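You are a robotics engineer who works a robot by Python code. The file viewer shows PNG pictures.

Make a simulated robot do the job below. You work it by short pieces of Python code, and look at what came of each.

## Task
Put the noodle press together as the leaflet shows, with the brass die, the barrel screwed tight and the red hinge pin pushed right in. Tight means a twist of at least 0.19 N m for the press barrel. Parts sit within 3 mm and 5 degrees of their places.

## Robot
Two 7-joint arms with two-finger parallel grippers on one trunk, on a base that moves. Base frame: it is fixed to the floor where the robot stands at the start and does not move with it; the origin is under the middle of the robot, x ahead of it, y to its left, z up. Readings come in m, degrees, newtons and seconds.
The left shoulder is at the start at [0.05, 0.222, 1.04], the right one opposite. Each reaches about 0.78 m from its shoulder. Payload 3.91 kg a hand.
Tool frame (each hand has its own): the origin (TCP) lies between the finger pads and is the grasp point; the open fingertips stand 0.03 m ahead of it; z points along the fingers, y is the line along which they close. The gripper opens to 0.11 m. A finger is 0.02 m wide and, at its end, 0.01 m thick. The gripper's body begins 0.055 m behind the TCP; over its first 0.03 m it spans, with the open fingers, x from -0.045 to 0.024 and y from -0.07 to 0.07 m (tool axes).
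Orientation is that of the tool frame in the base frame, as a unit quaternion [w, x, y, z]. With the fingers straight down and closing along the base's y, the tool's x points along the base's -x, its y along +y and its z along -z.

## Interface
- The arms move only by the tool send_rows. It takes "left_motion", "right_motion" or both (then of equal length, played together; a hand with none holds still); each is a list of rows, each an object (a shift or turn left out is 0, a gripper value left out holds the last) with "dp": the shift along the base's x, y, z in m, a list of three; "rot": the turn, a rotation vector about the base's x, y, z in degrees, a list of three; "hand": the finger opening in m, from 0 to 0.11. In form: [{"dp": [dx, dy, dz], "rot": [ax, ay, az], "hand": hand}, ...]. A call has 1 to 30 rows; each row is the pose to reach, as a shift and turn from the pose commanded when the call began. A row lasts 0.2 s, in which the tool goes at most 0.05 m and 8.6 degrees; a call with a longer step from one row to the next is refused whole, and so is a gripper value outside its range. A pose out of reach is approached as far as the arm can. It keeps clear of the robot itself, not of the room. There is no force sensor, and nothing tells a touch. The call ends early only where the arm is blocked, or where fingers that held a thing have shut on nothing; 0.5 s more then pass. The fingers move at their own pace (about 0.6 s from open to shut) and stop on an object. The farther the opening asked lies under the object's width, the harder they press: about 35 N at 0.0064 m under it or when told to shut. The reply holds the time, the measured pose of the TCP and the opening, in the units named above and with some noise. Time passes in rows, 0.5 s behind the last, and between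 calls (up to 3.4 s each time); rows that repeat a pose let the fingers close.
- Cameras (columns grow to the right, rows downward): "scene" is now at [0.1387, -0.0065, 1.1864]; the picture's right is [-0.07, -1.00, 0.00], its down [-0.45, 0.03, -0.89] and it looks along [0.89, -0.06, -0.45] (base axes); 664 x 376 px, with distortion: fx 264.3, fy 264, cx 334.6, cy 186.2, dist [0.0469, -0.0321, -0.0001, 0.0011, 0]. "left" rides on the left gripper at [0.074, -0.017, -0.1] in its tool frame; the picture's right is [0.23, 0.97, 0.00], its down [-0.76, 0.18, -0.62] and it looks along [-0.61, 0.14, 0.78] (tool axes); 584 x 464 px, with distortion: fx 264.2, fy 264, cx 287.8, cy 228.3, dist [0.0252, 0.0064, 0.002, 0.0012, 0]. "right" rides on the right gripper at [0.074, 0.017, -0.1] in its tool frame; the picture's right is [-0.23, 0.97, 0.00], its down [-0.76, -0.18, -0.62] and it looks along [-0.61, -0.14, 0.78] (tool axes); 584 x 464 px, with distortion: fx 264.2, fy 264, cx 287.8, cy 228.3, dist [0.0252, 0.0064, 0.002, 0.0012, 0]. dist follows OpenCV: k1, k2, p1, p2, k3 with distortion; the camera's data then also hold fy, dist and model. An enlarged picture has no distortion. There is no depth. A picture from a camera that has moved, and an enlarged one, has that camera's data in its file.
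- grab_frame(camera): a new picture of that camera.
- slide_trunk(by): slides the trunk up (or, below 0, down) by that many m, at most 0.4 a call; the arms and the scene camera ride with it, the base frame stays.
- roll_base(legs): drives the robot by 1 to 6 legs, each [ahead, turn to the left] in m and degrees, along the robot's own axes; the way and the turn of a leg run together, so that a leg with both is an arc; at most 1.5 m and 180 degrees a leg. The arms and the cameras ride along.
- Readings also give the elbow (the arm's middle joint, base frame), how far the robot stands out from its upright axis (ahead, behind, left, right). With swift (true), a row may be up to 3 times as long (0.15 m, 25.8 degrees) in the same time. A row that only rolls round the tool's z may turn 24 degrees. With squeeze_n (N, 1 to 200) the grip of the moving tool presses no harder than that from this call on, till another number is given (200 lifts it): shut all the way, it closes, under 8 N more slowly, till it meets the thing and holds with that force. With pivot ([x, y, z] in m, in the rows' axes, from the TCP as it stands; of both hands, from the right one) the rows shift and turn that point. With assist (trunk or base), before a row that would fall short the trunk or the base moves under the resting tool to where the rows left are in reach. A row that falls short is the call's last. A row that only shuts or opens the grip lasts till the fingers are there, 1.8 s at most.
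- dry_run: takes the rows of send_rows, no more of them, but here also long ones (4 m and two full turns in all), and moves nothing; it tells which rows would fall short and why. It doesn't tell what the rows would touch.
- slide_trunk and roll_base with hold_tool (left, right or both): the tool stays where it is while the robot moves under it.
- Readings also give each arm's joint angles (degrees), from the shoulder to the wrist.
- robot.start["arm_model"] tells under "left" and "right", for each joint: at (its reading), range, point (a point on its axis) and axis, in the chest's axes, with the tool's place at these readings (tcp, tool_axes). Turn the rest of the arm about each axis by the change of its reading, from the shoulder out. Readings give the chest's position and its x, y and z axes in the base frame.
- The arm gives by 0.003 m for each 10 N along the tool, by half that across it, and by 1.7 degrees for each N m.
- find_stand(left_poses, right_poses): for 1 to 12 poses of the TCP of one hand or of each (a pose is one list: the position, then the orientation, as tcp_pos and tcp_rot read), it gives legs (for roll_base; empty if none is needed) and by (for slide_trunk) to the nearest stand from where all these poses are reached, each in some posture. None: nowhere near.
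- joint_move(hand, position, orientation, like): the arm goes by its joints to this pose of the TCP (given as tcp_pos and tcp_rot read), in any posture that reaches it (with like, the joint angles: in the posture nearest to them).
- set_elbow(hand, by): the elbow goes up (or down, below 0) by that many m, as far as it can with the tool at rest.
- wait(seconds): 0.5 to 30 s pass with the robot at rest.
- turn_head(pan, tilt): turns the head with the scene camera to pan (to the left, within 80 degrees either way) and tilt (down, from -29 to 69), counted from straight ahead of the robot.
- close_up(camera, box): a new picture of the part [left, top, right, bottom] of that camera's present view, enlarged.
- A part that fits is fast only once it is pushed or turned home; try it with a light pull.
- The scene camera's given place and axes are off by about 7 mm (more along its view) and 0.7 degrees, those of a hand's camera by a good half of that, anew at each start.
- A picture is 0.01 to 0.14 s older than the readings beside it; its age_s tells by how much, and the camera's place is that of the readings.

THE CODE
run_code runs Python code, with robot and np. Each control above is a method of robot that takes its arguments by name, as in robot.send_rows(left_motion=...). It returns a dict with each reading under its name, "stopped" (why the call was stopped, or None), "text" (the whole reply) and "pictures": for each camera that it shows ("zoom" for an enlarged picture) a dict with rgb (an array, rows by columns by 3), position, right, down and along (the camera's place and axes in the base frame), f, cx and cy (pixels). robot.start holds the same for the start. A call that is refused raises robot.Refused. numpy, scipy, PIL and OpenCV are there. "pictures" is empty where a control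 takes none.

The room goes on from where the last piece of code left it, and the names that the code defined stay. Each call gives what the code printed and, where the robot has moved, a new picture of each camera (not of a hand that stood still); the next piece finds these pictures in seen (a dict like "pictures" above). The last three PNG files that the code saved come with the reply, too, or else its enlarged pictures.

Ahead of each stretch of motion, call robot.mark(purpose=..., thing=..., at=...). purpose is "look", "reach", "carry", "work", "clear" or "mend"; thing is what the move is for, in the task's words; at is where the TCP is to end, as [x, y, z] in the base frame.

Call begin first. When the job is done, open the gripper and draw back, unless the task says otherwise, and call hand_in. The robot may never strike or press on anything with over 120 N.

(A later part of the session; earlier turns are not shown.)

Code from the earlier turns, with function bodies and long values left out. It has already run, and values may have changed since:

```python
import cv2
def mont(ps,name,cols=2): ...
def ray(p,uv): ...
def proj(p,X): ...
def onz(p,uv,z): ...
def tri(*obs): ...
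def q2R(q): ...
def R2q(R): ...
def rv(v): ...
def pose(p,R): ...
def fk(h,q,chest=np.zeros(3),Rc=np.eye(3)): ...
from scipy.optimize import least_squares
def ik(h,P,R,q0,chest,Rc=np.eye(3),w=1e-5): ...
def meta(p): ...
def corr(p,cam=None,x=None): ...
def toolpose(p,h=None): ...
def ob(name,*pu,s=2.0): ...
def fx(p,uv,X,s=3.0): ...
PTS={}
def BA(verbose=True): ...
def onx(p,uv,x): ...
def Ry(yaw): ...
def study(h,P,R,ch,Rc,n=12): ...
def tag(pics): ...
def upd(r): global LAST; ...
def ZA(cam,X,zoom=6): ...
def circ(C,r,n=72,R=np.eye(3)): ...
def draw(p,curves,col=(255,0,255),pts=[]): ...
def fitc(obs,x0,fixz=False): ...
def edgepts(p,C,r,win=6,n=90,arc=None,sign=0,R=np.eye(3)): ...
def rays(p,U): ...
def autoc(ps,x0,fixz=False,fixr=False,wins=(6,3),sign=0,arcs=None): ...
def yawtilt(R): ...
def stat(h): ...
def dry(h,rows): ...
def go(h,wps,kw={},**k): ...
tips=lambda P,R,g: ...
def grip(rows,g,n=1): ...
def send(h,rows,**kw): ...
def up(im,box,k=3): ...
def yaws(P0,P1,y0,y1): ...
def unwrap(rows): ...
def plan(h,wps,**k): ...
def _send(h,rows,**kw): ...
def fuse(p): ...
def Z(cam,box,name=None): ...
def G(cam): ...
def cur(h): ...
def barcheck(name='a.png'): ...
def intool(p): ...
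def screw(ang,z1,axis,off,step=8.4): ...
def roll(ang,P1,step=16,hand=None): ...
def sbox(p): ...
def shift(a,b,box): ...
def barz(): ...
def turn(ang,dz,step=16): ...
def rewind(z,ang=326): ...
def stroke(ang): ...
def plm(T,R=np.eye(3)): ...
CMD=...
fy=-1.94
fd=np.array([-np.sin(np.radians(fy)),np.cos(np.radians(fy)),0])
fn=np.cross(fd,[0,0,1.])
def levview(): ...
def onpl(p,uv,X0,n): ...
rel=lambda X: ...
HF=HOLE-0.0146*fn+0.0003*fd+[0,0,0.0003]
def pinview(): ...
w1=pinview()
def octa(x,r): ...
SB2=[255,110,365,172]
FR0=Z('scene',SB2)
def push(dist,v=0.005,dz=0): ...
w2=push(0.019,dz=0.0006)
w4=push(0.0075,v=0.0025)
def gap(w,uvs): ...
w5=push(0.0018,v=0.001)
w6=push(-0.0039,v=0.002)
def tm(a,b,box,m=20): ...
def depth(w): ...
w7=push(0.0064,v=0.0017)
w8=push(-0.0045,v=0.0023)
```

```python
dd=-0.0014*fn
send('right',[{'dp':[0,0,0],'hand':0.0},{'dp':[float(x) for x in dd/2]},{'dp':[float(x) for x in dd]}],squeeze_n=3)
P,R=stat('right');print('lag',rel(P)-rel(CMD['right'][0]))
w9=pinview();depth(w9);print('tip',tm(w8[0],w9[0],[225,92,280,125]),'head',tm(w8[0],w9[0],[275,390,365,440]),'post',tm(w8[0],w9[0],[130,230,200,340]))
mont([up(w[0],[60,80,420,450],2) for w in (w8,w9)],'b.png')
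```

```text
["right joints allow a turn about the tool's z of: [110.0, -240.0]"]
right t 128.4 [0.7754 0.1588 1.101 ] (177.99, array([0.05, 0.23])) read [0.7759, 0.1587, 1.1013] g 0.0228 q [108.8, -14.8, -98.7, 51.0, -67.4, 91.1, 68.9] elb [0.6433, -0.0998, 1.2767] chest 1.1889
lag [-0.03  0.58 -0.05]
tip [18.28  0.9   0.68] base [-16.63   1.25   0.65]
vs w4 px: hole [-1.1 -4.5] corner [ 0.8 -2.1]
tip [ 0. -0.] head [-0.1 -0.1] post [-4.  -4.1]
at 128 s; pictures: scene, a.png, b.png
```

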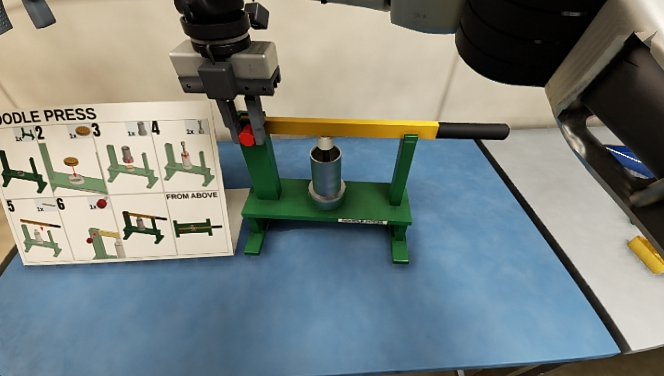

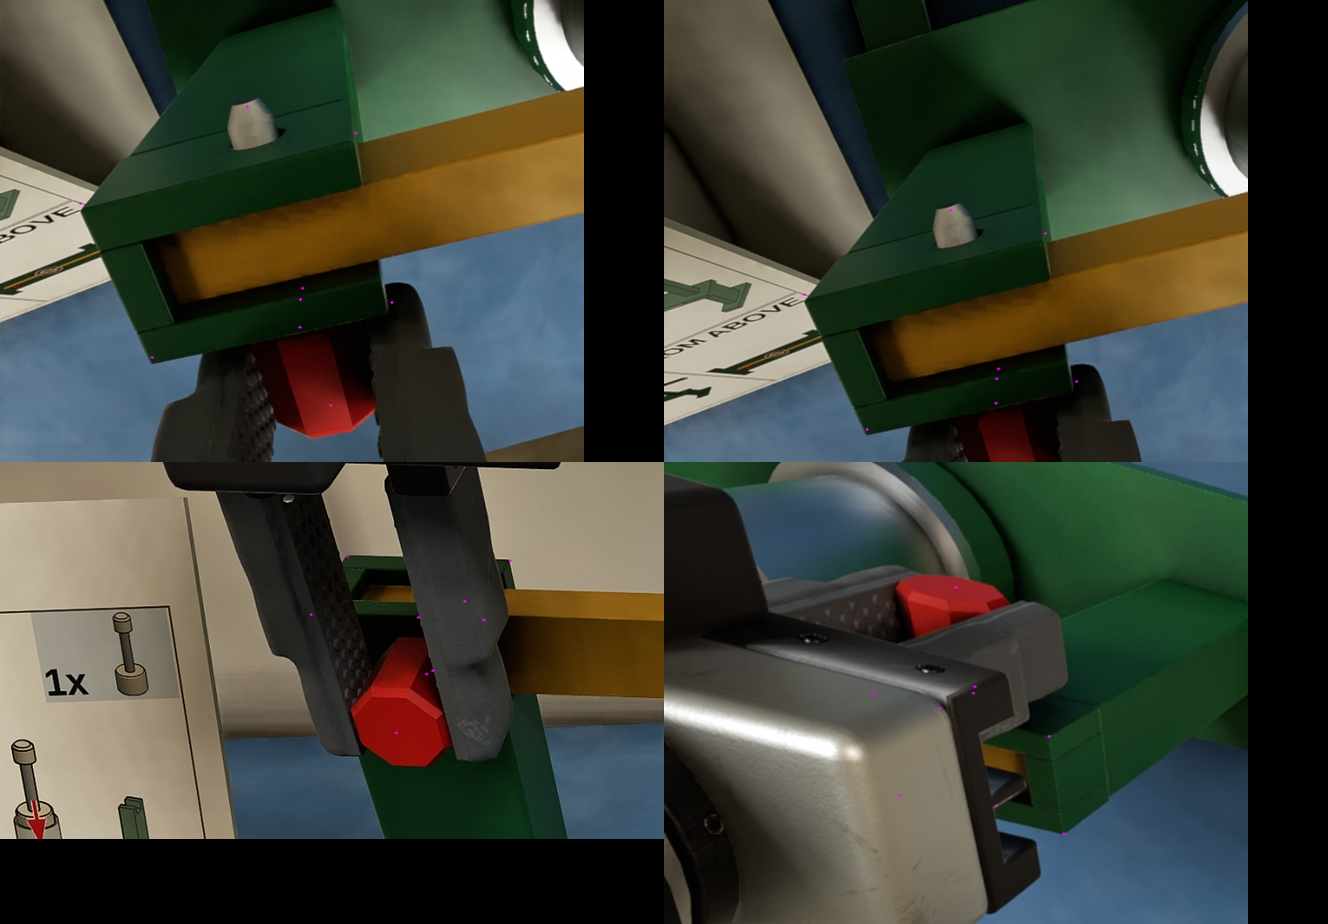

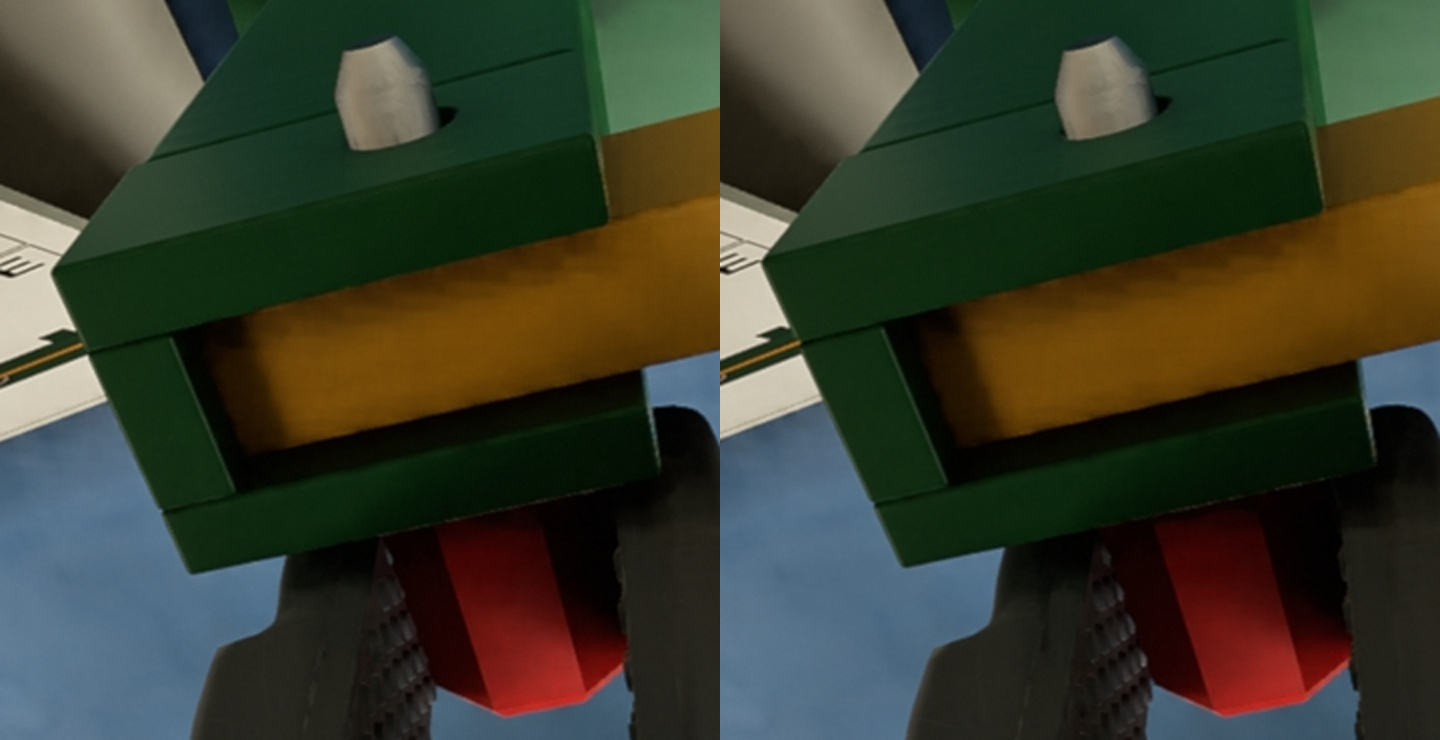

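```python
c0=CMD['right'][0].copy()
robot.mark(purpose="work",thing="red hinge pin",at=[float(x) for x in c0+0.0016*fn])
seq=[-2,-8,-17,-26,-33,-37,-33,-27,-20,-13,-7,-3,-0.5,2,4.5,7]
rows=[{'dp':[0,0,0],'hand':0.0}]+[{'dp':[float(x) for x in s*1e-3*fn-0.0003*fd]} for s in seq]
send('right',rows,squeeze_n=45)
P,R=stat('right');print('lag',rel(P)-rel(CMD['right'][0]))
w10=pinview();depth(w10);print('tip',tm(w8[0],w10[0],[225,92,280,125]),'head',tm(w8[0],w10[0],[275,390,365,440]),'post',tm(w8[0],w10[0],[130,230,200,340]),'frame',shift(FR0,Z('scene',SB2),[200,0,664,377]))
mont([up(w[0],[60,80,420,450],2) for w in (w8,w10)],'b.png')
```

```text
["right joints allow a turn about the tool's z of: [110.0, -240.0]"]
right t 132.1 [0.777  0.1574 1.101 ] (178.17, array([-0.4 ,  0.01])) read [0.7772, 0.1574, 1.1011] g 0.0216 q [108.4, -15.5, -98.6, 49.0, -67.4, 91.9, 67.7] elb [0.6451, -0.0956, 1.2745] chest 1.1889
lag [-5.4  -0.44 -0.01]
tip [19.75 -0.35  0.35] base [-15.16  -0.11   0.58]
vs w4 px: hole [0.8 1.9] corner [-0.1 -3.6]
tip [ 0.2 -0. ] head [ 0. -0.] post [-2.7  1. ] frame [-0.7 -0.8]
at 132 s; pictures: scene, a.png, b.png
```

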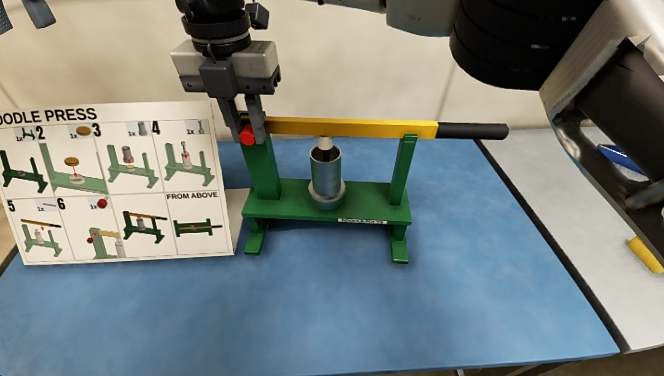

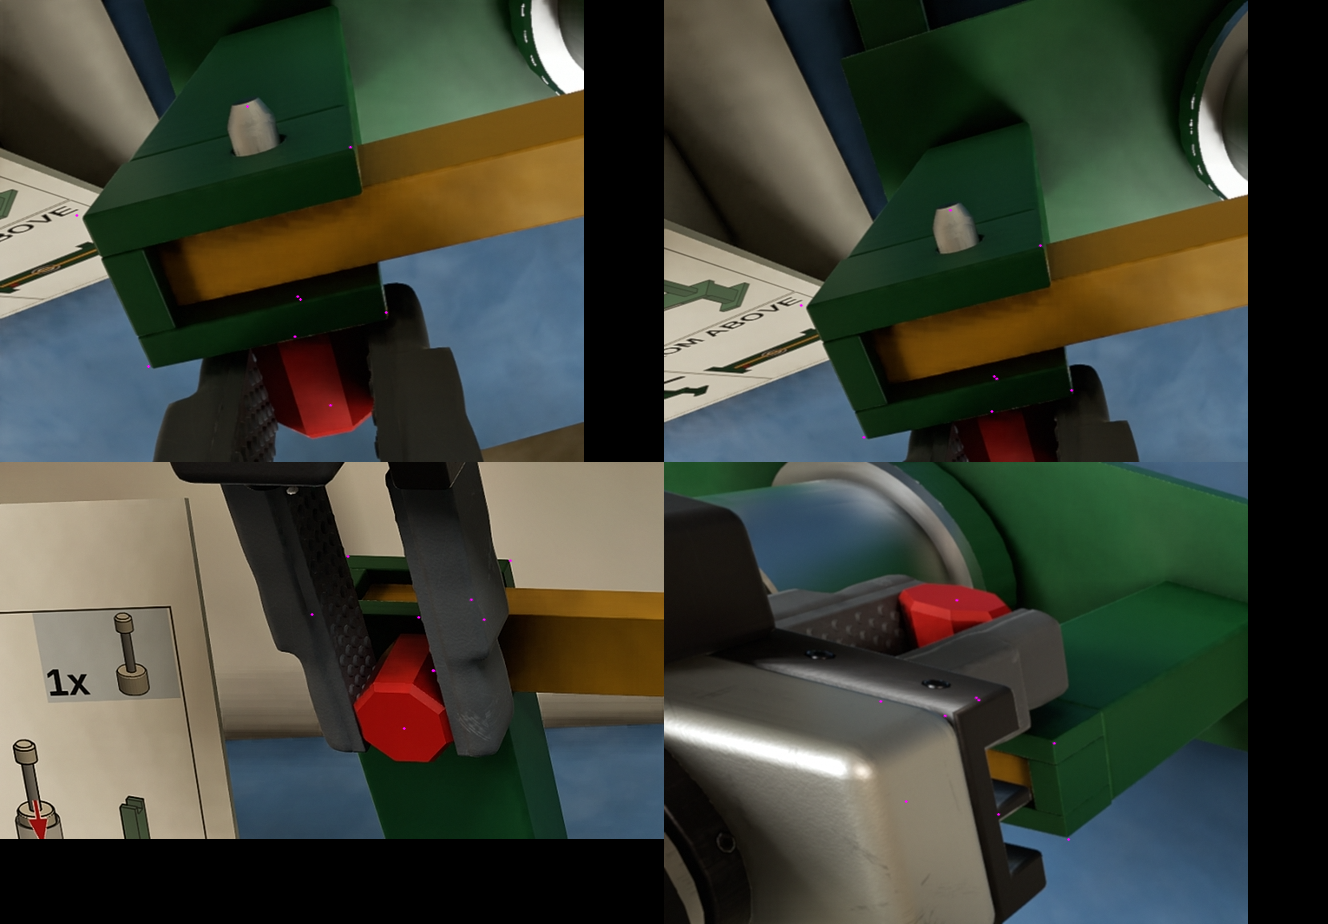

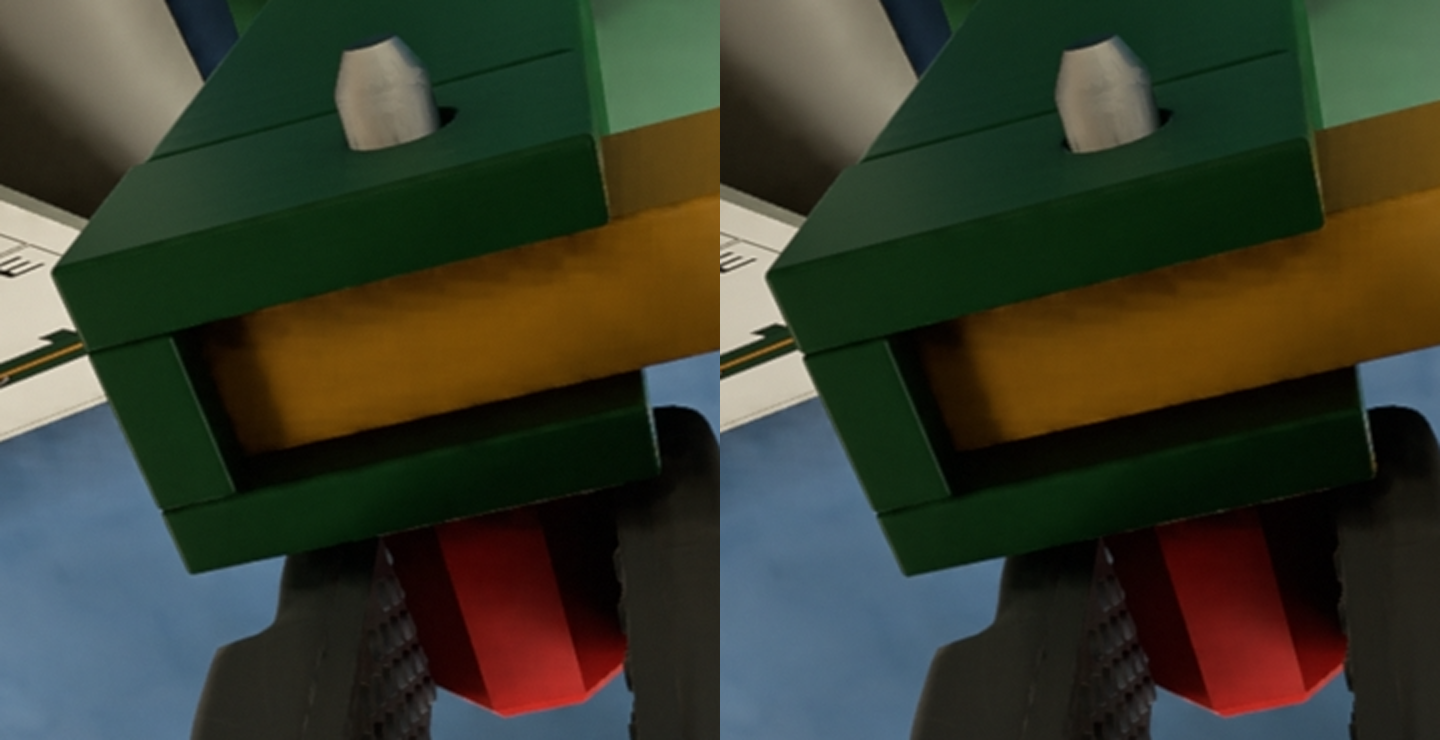

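```python
w11=push(-0.0054,v=0.0027);depth(w11)
dd=-0.0016*fn
send('right',[{'dp':[0,0,0],'hand':0.0},{'dp':[float(x) for x in dd/2]},{'dp':[float(x) for x in dd]}],squeeze_n=2)
P,R=stat('right');print('lag',rel(P)-rel(CMD['right'][0]))
w12=pinview();depth(w12);print('tip',tm(w11[0],w12[0],[225,92,280,125]),'head',tm(w11[0],w12[0],[275,390,365,440]),'post',tm(w11[0],w12[0],[130,230,200,340]))
mont([up(w[0],[60,80,420,450],2) for w in (w11,w12)],'b.png')
```

```text
["right joints allow a turn about the tool's z of: [110.0, -240.0]"]
right t 132.7 [0.7769 0.1579 1.1008] (178.04, array([0.08, 0.23])) read [0.777, 0.1577, 1.1008] g 0.0216 q [108.7, -14.9, -98.5, 50.6, -67.6, 91.3, 68.7] elb [0.6455, -0.1003, 1.2754] chest 1.1873
lag n,d,z [-0.16  0.07 -0.28]
tip [19.77  0.14  0.48] base [-15.14   0.46   0.43]
frame shift scene [0.6 0.1] pin in hand [ 0.1 -0. ]
vs w4 px: hole [0.7 1.7] corner [ 2.7 -0.5]
["right joints allow a turn about the tool's z of: [110.0, -240.0]"]
right t 133.3 [0.7758 0.1591 1.1   ] (178.01, array([0.05, 0.22])) read [0.7761, 0.1591, 1.0998] g 0.0227 q [108.7, -14.7, -98.5, 51.0, -67.6, 91.2, 68.9] elb [0.6474, -0.0997, 1.2755] chest 1.1873
lag [ 0.34  1.2  -1.03]
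tip [18.66  1.24 -0.29] base [-16.25   1.57  -0.32]
vs w4 px: hole [-0.9 -4.1] corner [-0.2 -1.9]
tip [-0.  0.] head [-0.1 -0.1] post [-3.9 -4.7]
at 133 s; pictures: scene, a.png, b.png
```

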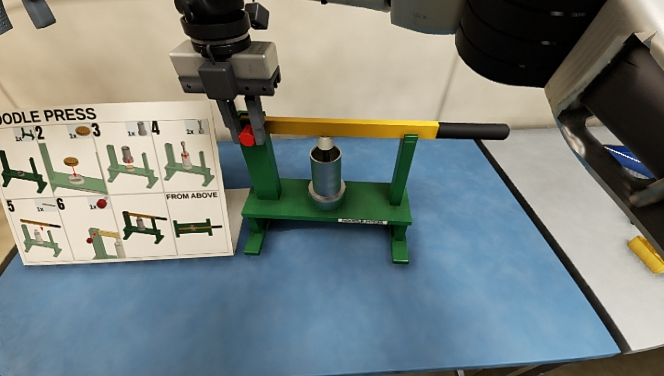

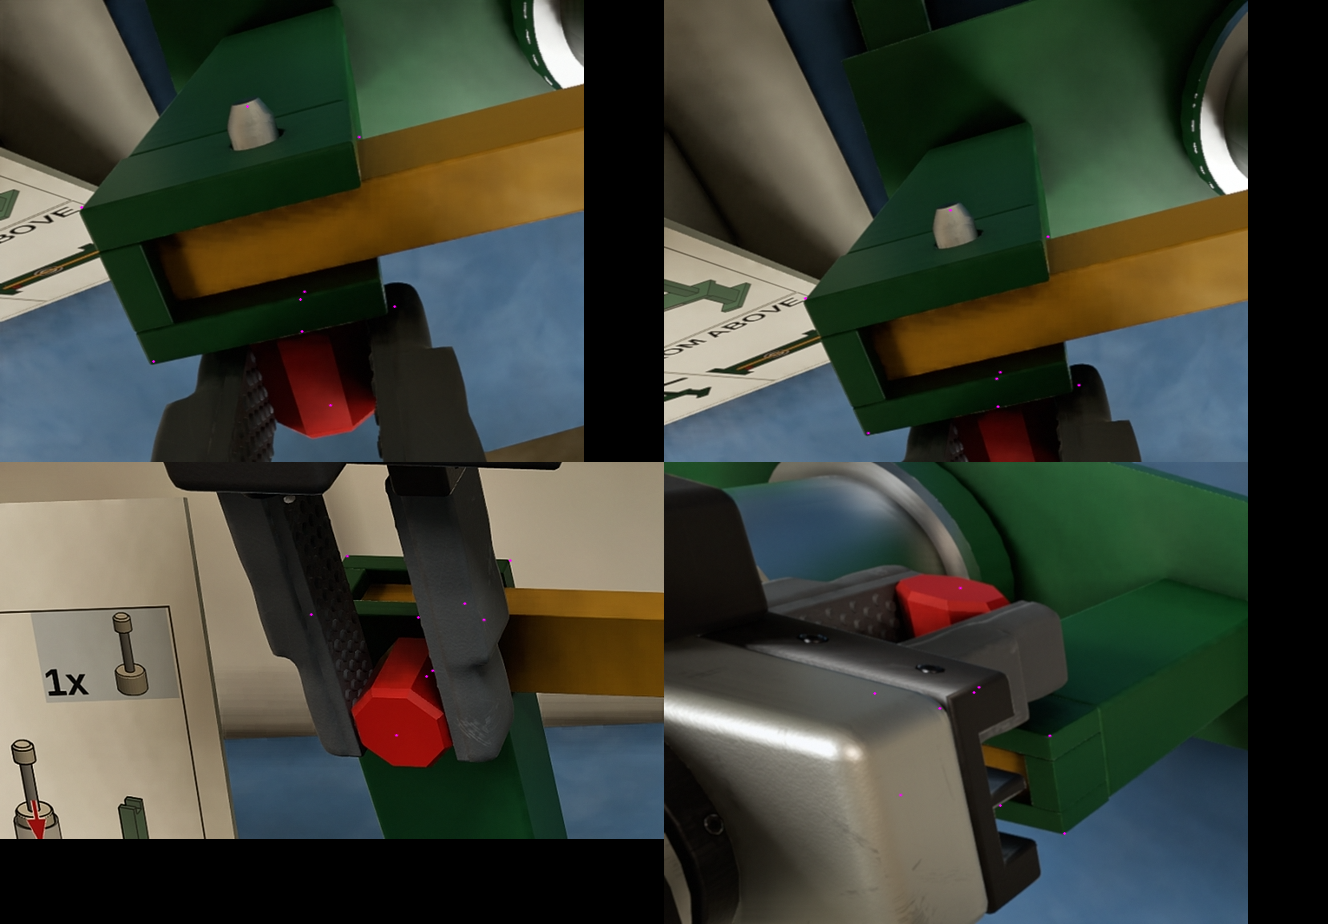

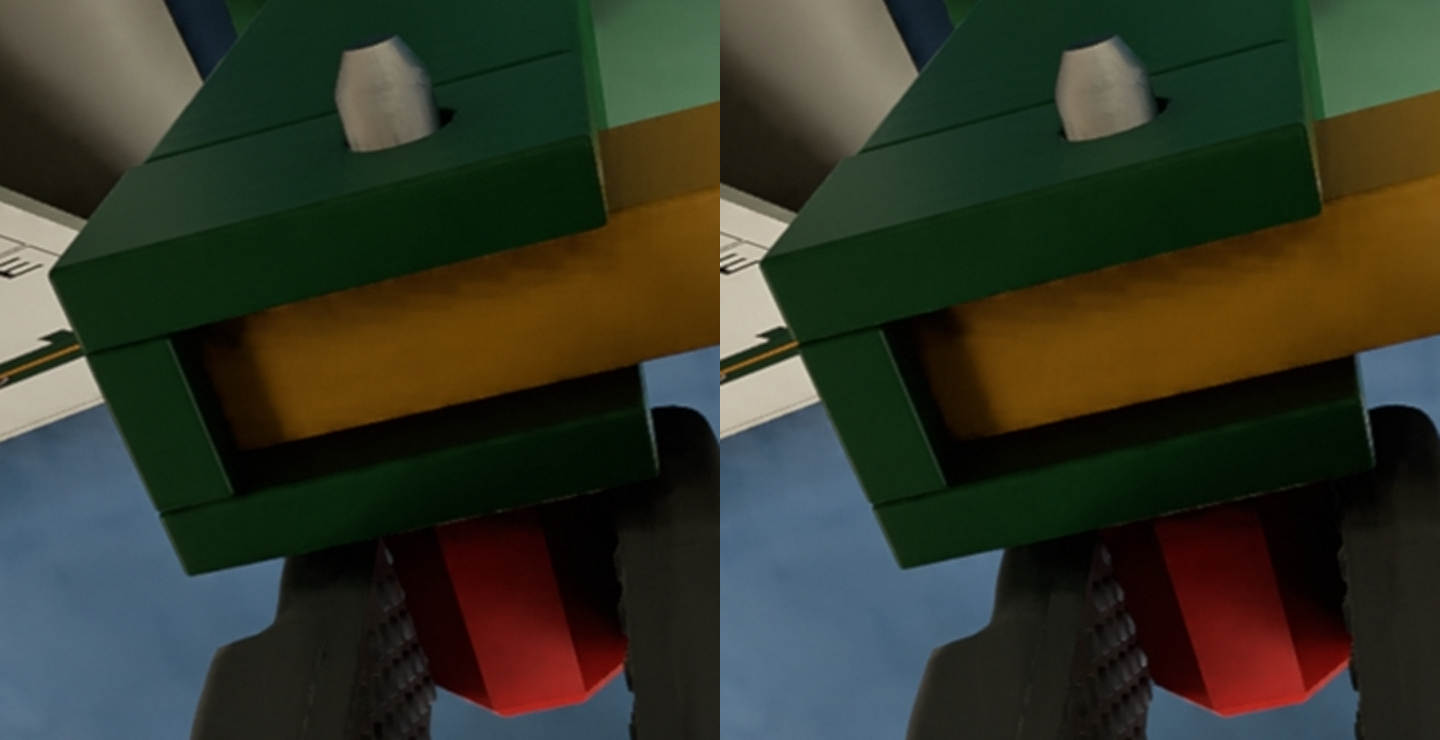

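```python
dd=[float(x) for x in 0.0021*fn]
robot.mark(purpose="work",thing="red hinge pin",at=[float(x) for x in CMD['right'][0]+dd])
send('right',[{'dp':[x/2 for x in dd],'hand':0.0},{'dp':dd}],squeeze_n=25)
w13=pinview();depth(w13)
robot.mark(purpose="clear",thing="red hinge pin",at=[0.70,-0.06,1.26])
send('right',[{'hand':0.05}]);stat('right')
w14=pinview();depth(w14)
send('right',plan('right',[(CMD['right'][0]+[-0.012,0,0.06],None),([0.70,-0.06,1.26],None)],blend=0.02));stat('right')
f=[w13[0],w14[0],ZA('scene',[.79,.16,1.08],6),ZA('left',[.795,.16,1.08],5)]
mont(f,'a.png')
```

```text
["right joints allow a turn about the tool's z of: [110.0, -240.0]"]
tip [17.8   0.09 -0.2 ] base [-17.11   0.4   -0.16]
vs w4 px: hole [0.4 1.2] corner [-0.9 -0.5]
["right joints allow a turn about the tool's z of: [110.0, -240.0]"]
right t 134.6 [0.7778 0.1578 1.1012] (178.0, array([-0.06,  0.25])) read [0.7779, 0.1577, 1.1012] g 0.0501 q [108.6, -15.0, -98.5, 50.0, -67.6, 91.5, 68.3] elb [0.6476, -0.0984, 1.2767] chest 1.1873
tip [20.66 -0.    0.8 ] base [-14.24   0.33   0.84]
vs w4 px: hole [4.8 7.1] corner [1.6 1.3]
["right joints allow a turn about the tool's z of: [130.0, -250.0]"]
right t 137.0 [ 0.6995 -0.0595  1.2599] (178.06, array([-0.04,  0.35])) read [0.6999, -0.0592, 1.2601] g 0.0501 q [130.6, 27.2, -92.2, 91.5, -52.6, 104.4, 72.8] elb [0.5946, -0.314, 1.3653] chest 1.1872
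at 137 s; pictures: scene, right, a.png
```

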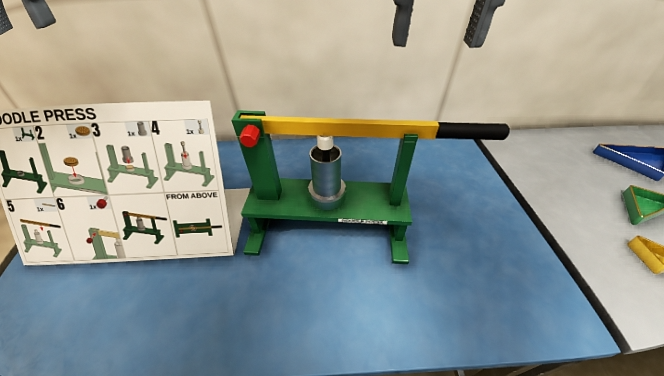

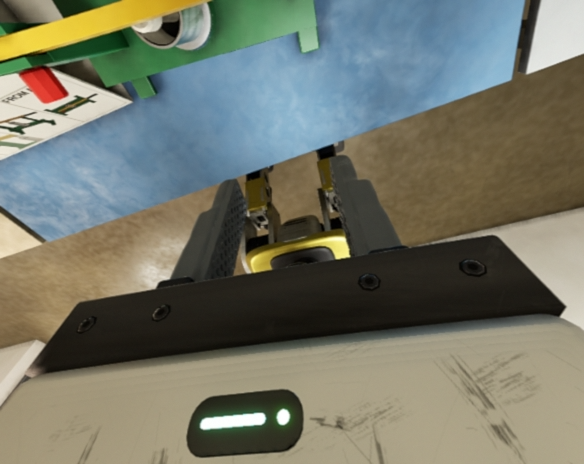

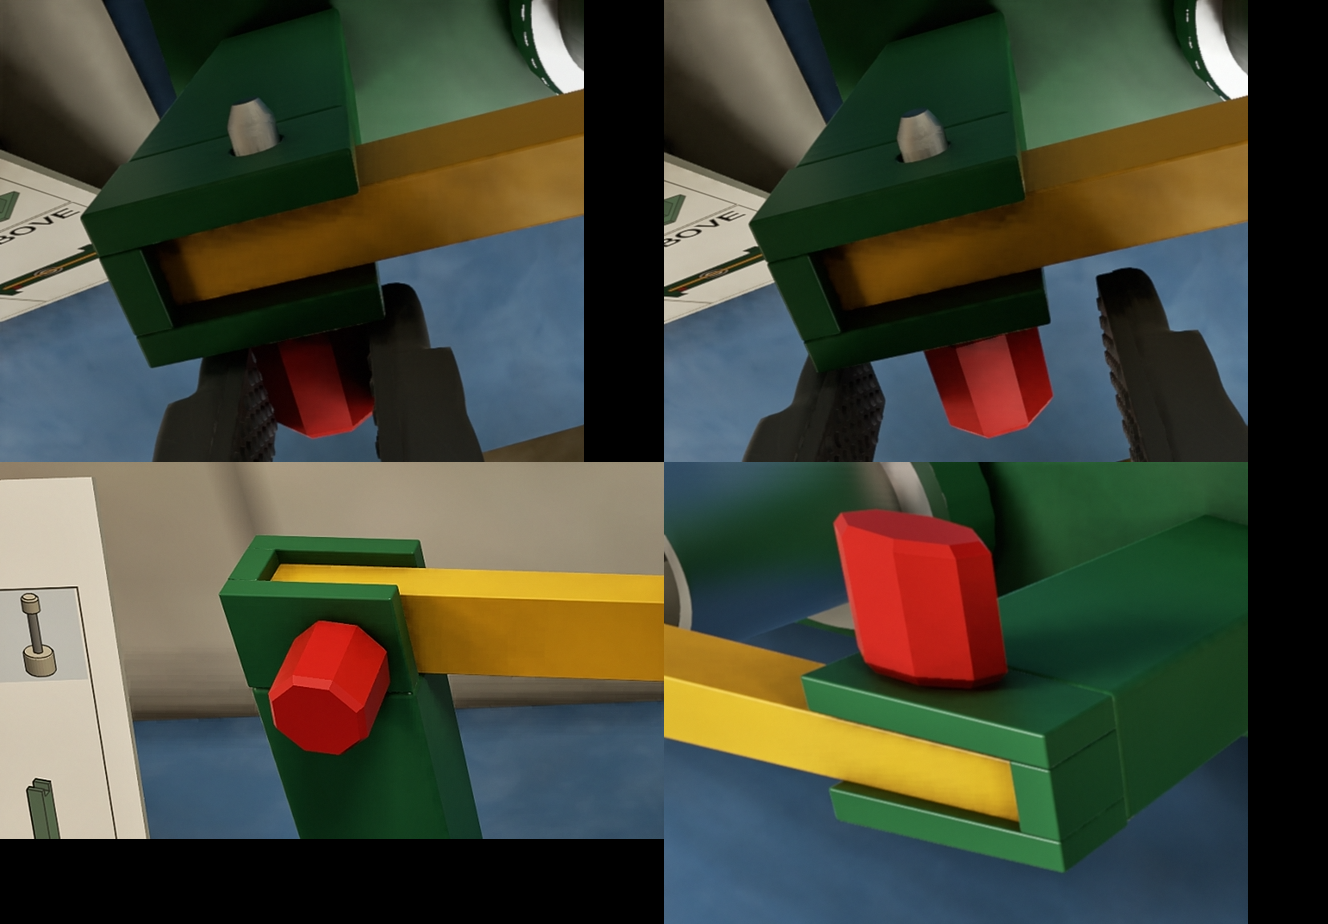

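```python
def headm(x):
    Rm=rv([0,0,fy])@rv(x[3:6]);C=HF+rv([0,0,fy])@x[:3]
    t=np.radians(22.5+45*np.arange(8));o=lambda xx,r:C+np.c_[np.full(8,xx),r/np.cos(np.pi/8)*np.cos(t),r/np.cos(np.pi/8)*np.sin(t)]@Rm.T
    return o(-.0017,.0114),o(-.0238,.0114),o(-.0257,.0098)
U=[(f[2],[((0,1),(317,159)),((0,2),(349,160)),((1,1),(292,213)),((1,2),(326,213)),((1,3),(355,236)),((0,3),(379,181)),((1,0),(270,232))]),(f[3],[((0,1),(271,219)),((0,2),(226,208)),((1,1),(252,95)),((1,2),(200,81)),((1,0),(301,97)),((1,3),(170,64)),((0,0),(315,219))])]
s_=least_squares(lambda x:np.concatenate([proj(corr(p),headm(x)[i][j])-u for p,L in U for (i,j),u in L]),np.zeros(6),x_scale=[1e-3]*3+[1]*3)
print((s_.x[:3]*1e3).round(2),s_.x[3:].round(2),np.abs(s_.fun).max())
K=[[PTS[k] for k in ('pFL','pFR','pBL','pBR')]]
mont([up(draw(f[2],list(headm(s_.x))+K),[200,60,460,320],3),up(draw(f[3],list(headm(s_.x))+K),[120,30,420,290],3)],'a.png')
mont([Z('scene',[215,95,525,270]),ZA('scene',[.8,.047,1.04],5),ZA('scene',[.798,-.085,1.07],5),Z('right',[0,0,160,130])],'b.png')
```

```text
[-0.11 -0.53 -1.63] [-3.21 -1.64  0.11] 9.866492381375565
at 137 s; pictures: a.png, b.png
```

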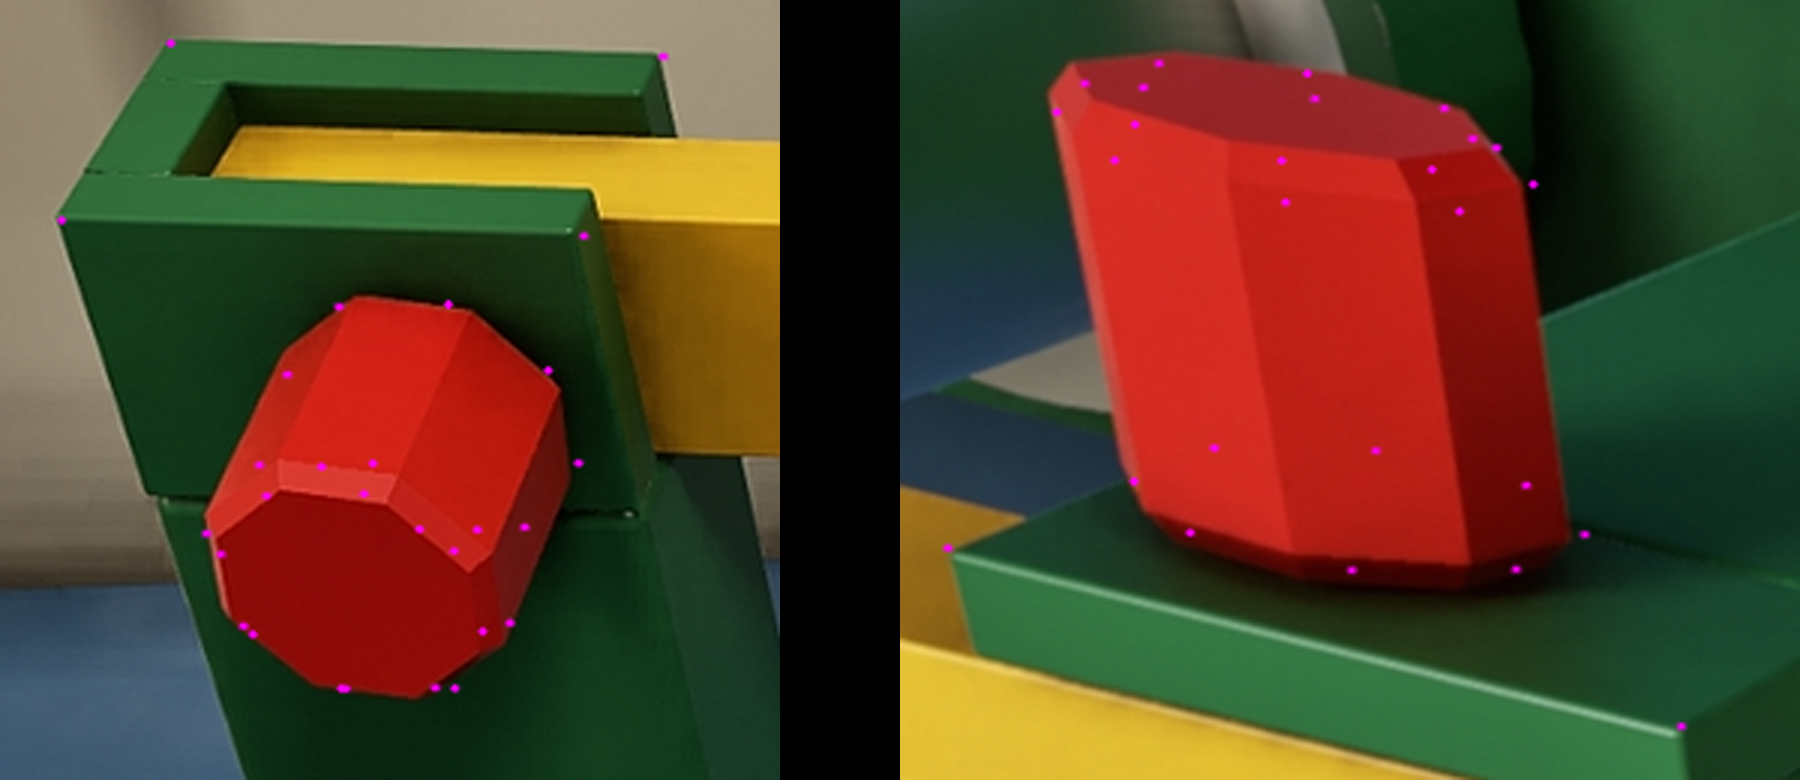

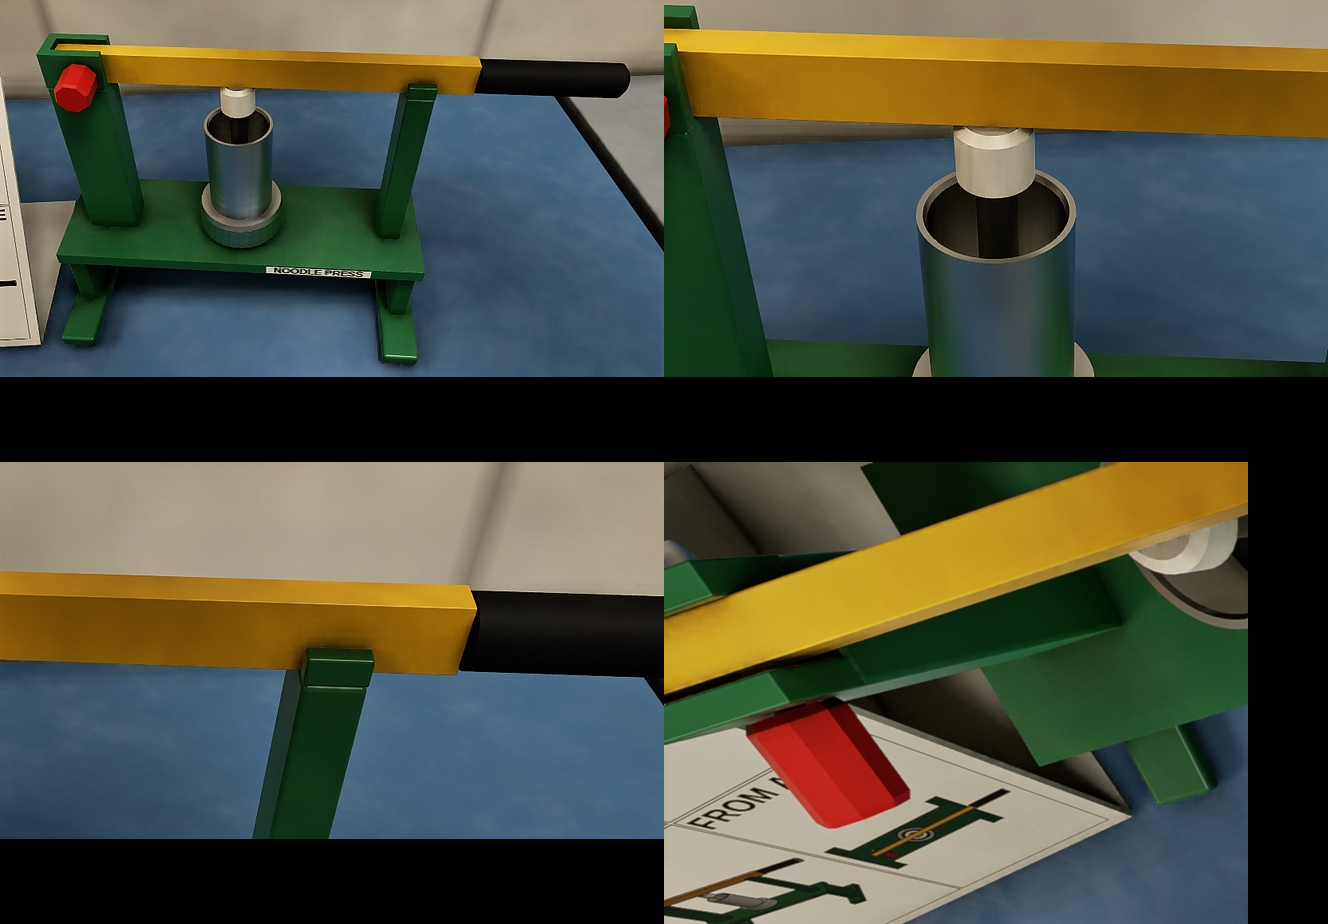

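```python
A=lambda u:(200+u[0]/3-.3,60+u[1]/3-.3);B=lambda u:(120+(u[0]-900)/3-.3,30+u[1]/3-.3)
U=[(f[2],[((0,1),A((357,296))),((0,2),A((470,309))),((1,1),A((279,458))),((1,2),A((396,473))),((1,3),A((492,557))),((0,3),A((560,388))),((1,0),A((206,517)))]),(f[3],[((0,1),B((1295,553))),((0,2),B((1143,510))),((1,1),B((1230,182))),((1,2),B((1076,130))),((1,0),B((1417,200))),((0,0),B((1470,560)))])]
s_=least_squares(lambda x:np.concatenate([proj(corr(p),headm(x)[i][j])-u for p,L in U for (i,j),u in L]),np.zeros(6),x_scale=[1e-3]*3+[1]*3)
print((s_.x[:3]*1e3).round(2),s_.x[3:].round(2),np.abs(s_.fun).max())
bx=[195,100,305,162];e0=Z('scene',bx);e0l=Z('left',[20,50,140,150])
upd(robot.wait(seconds=2))
e1=Z('scene',bx);e1l=Z('left',[20,50,140,150])
print('scene pin',tm(e0,e1,[265,170,390,290]),'post',tm(e0,e1,[215,55,420,130]))
print('left pin',tm(e0l,e1l,[150,50,330,170]),'post',tm(e0l,e1l,[300,300,440,420]))
mont([e0,e1,e0l,e1l],'a.png')
```

```text
[-0.84 -0.89 -0.66] [ 6.78 -2.83 -0.06] 1.9170840522671995
scene pin [ 1.1 -0.1] post [ 1.1 -0.1]
left pin [-1.  -0.2] post [-0.9 -0.1]
at 139 s; pictures: scene, a.png
```

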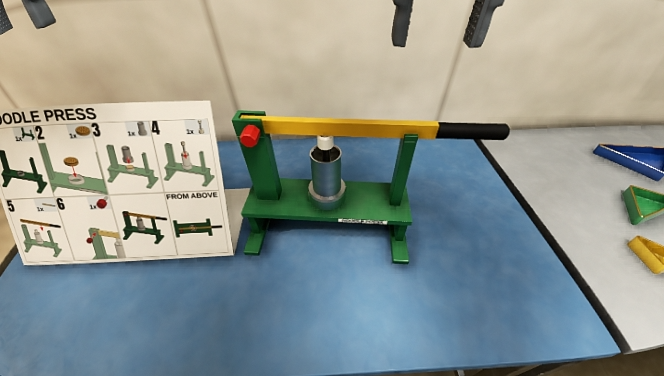

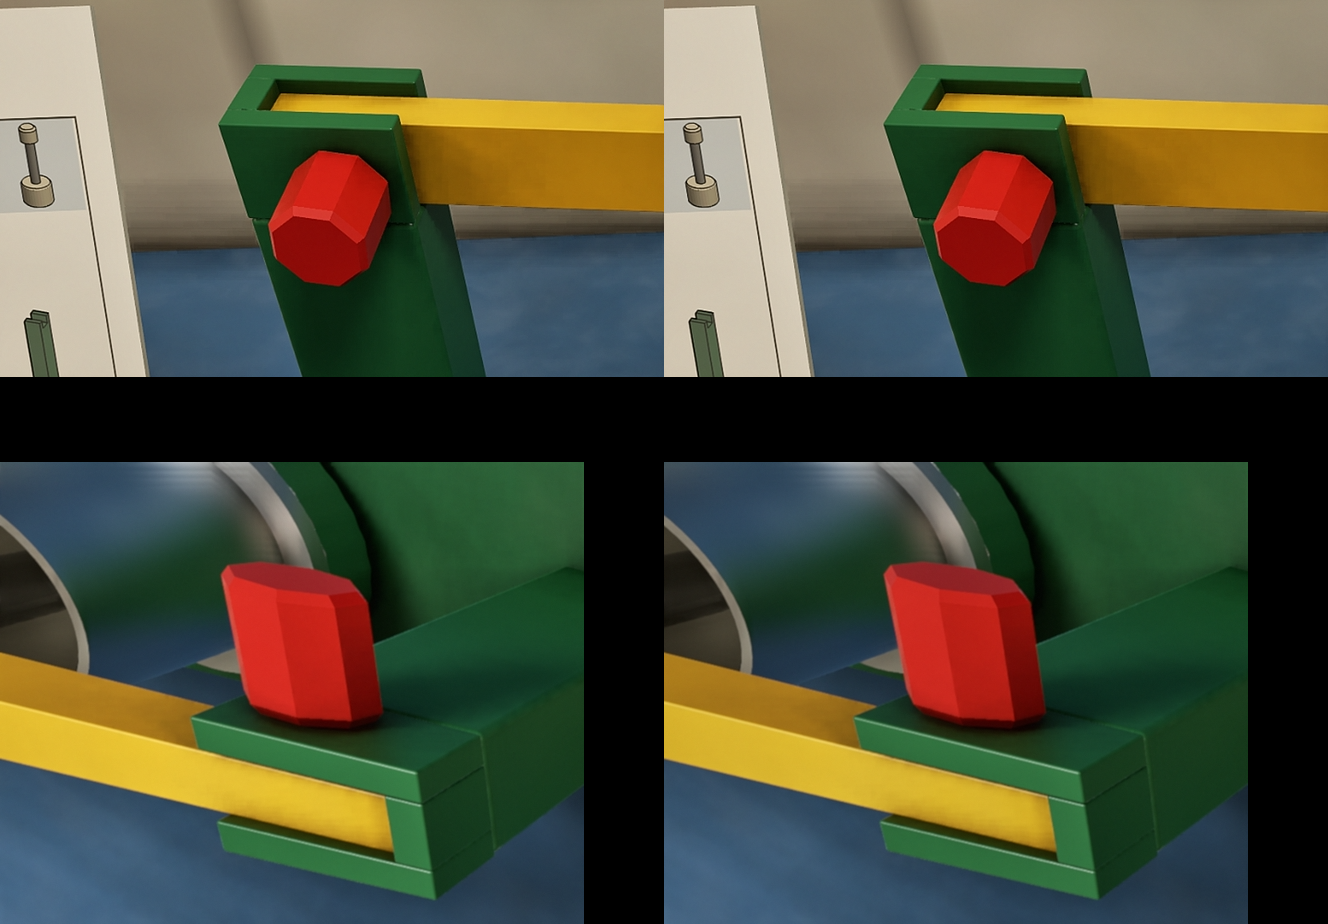

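Request:
hand_in()

```text
Handed in.
```

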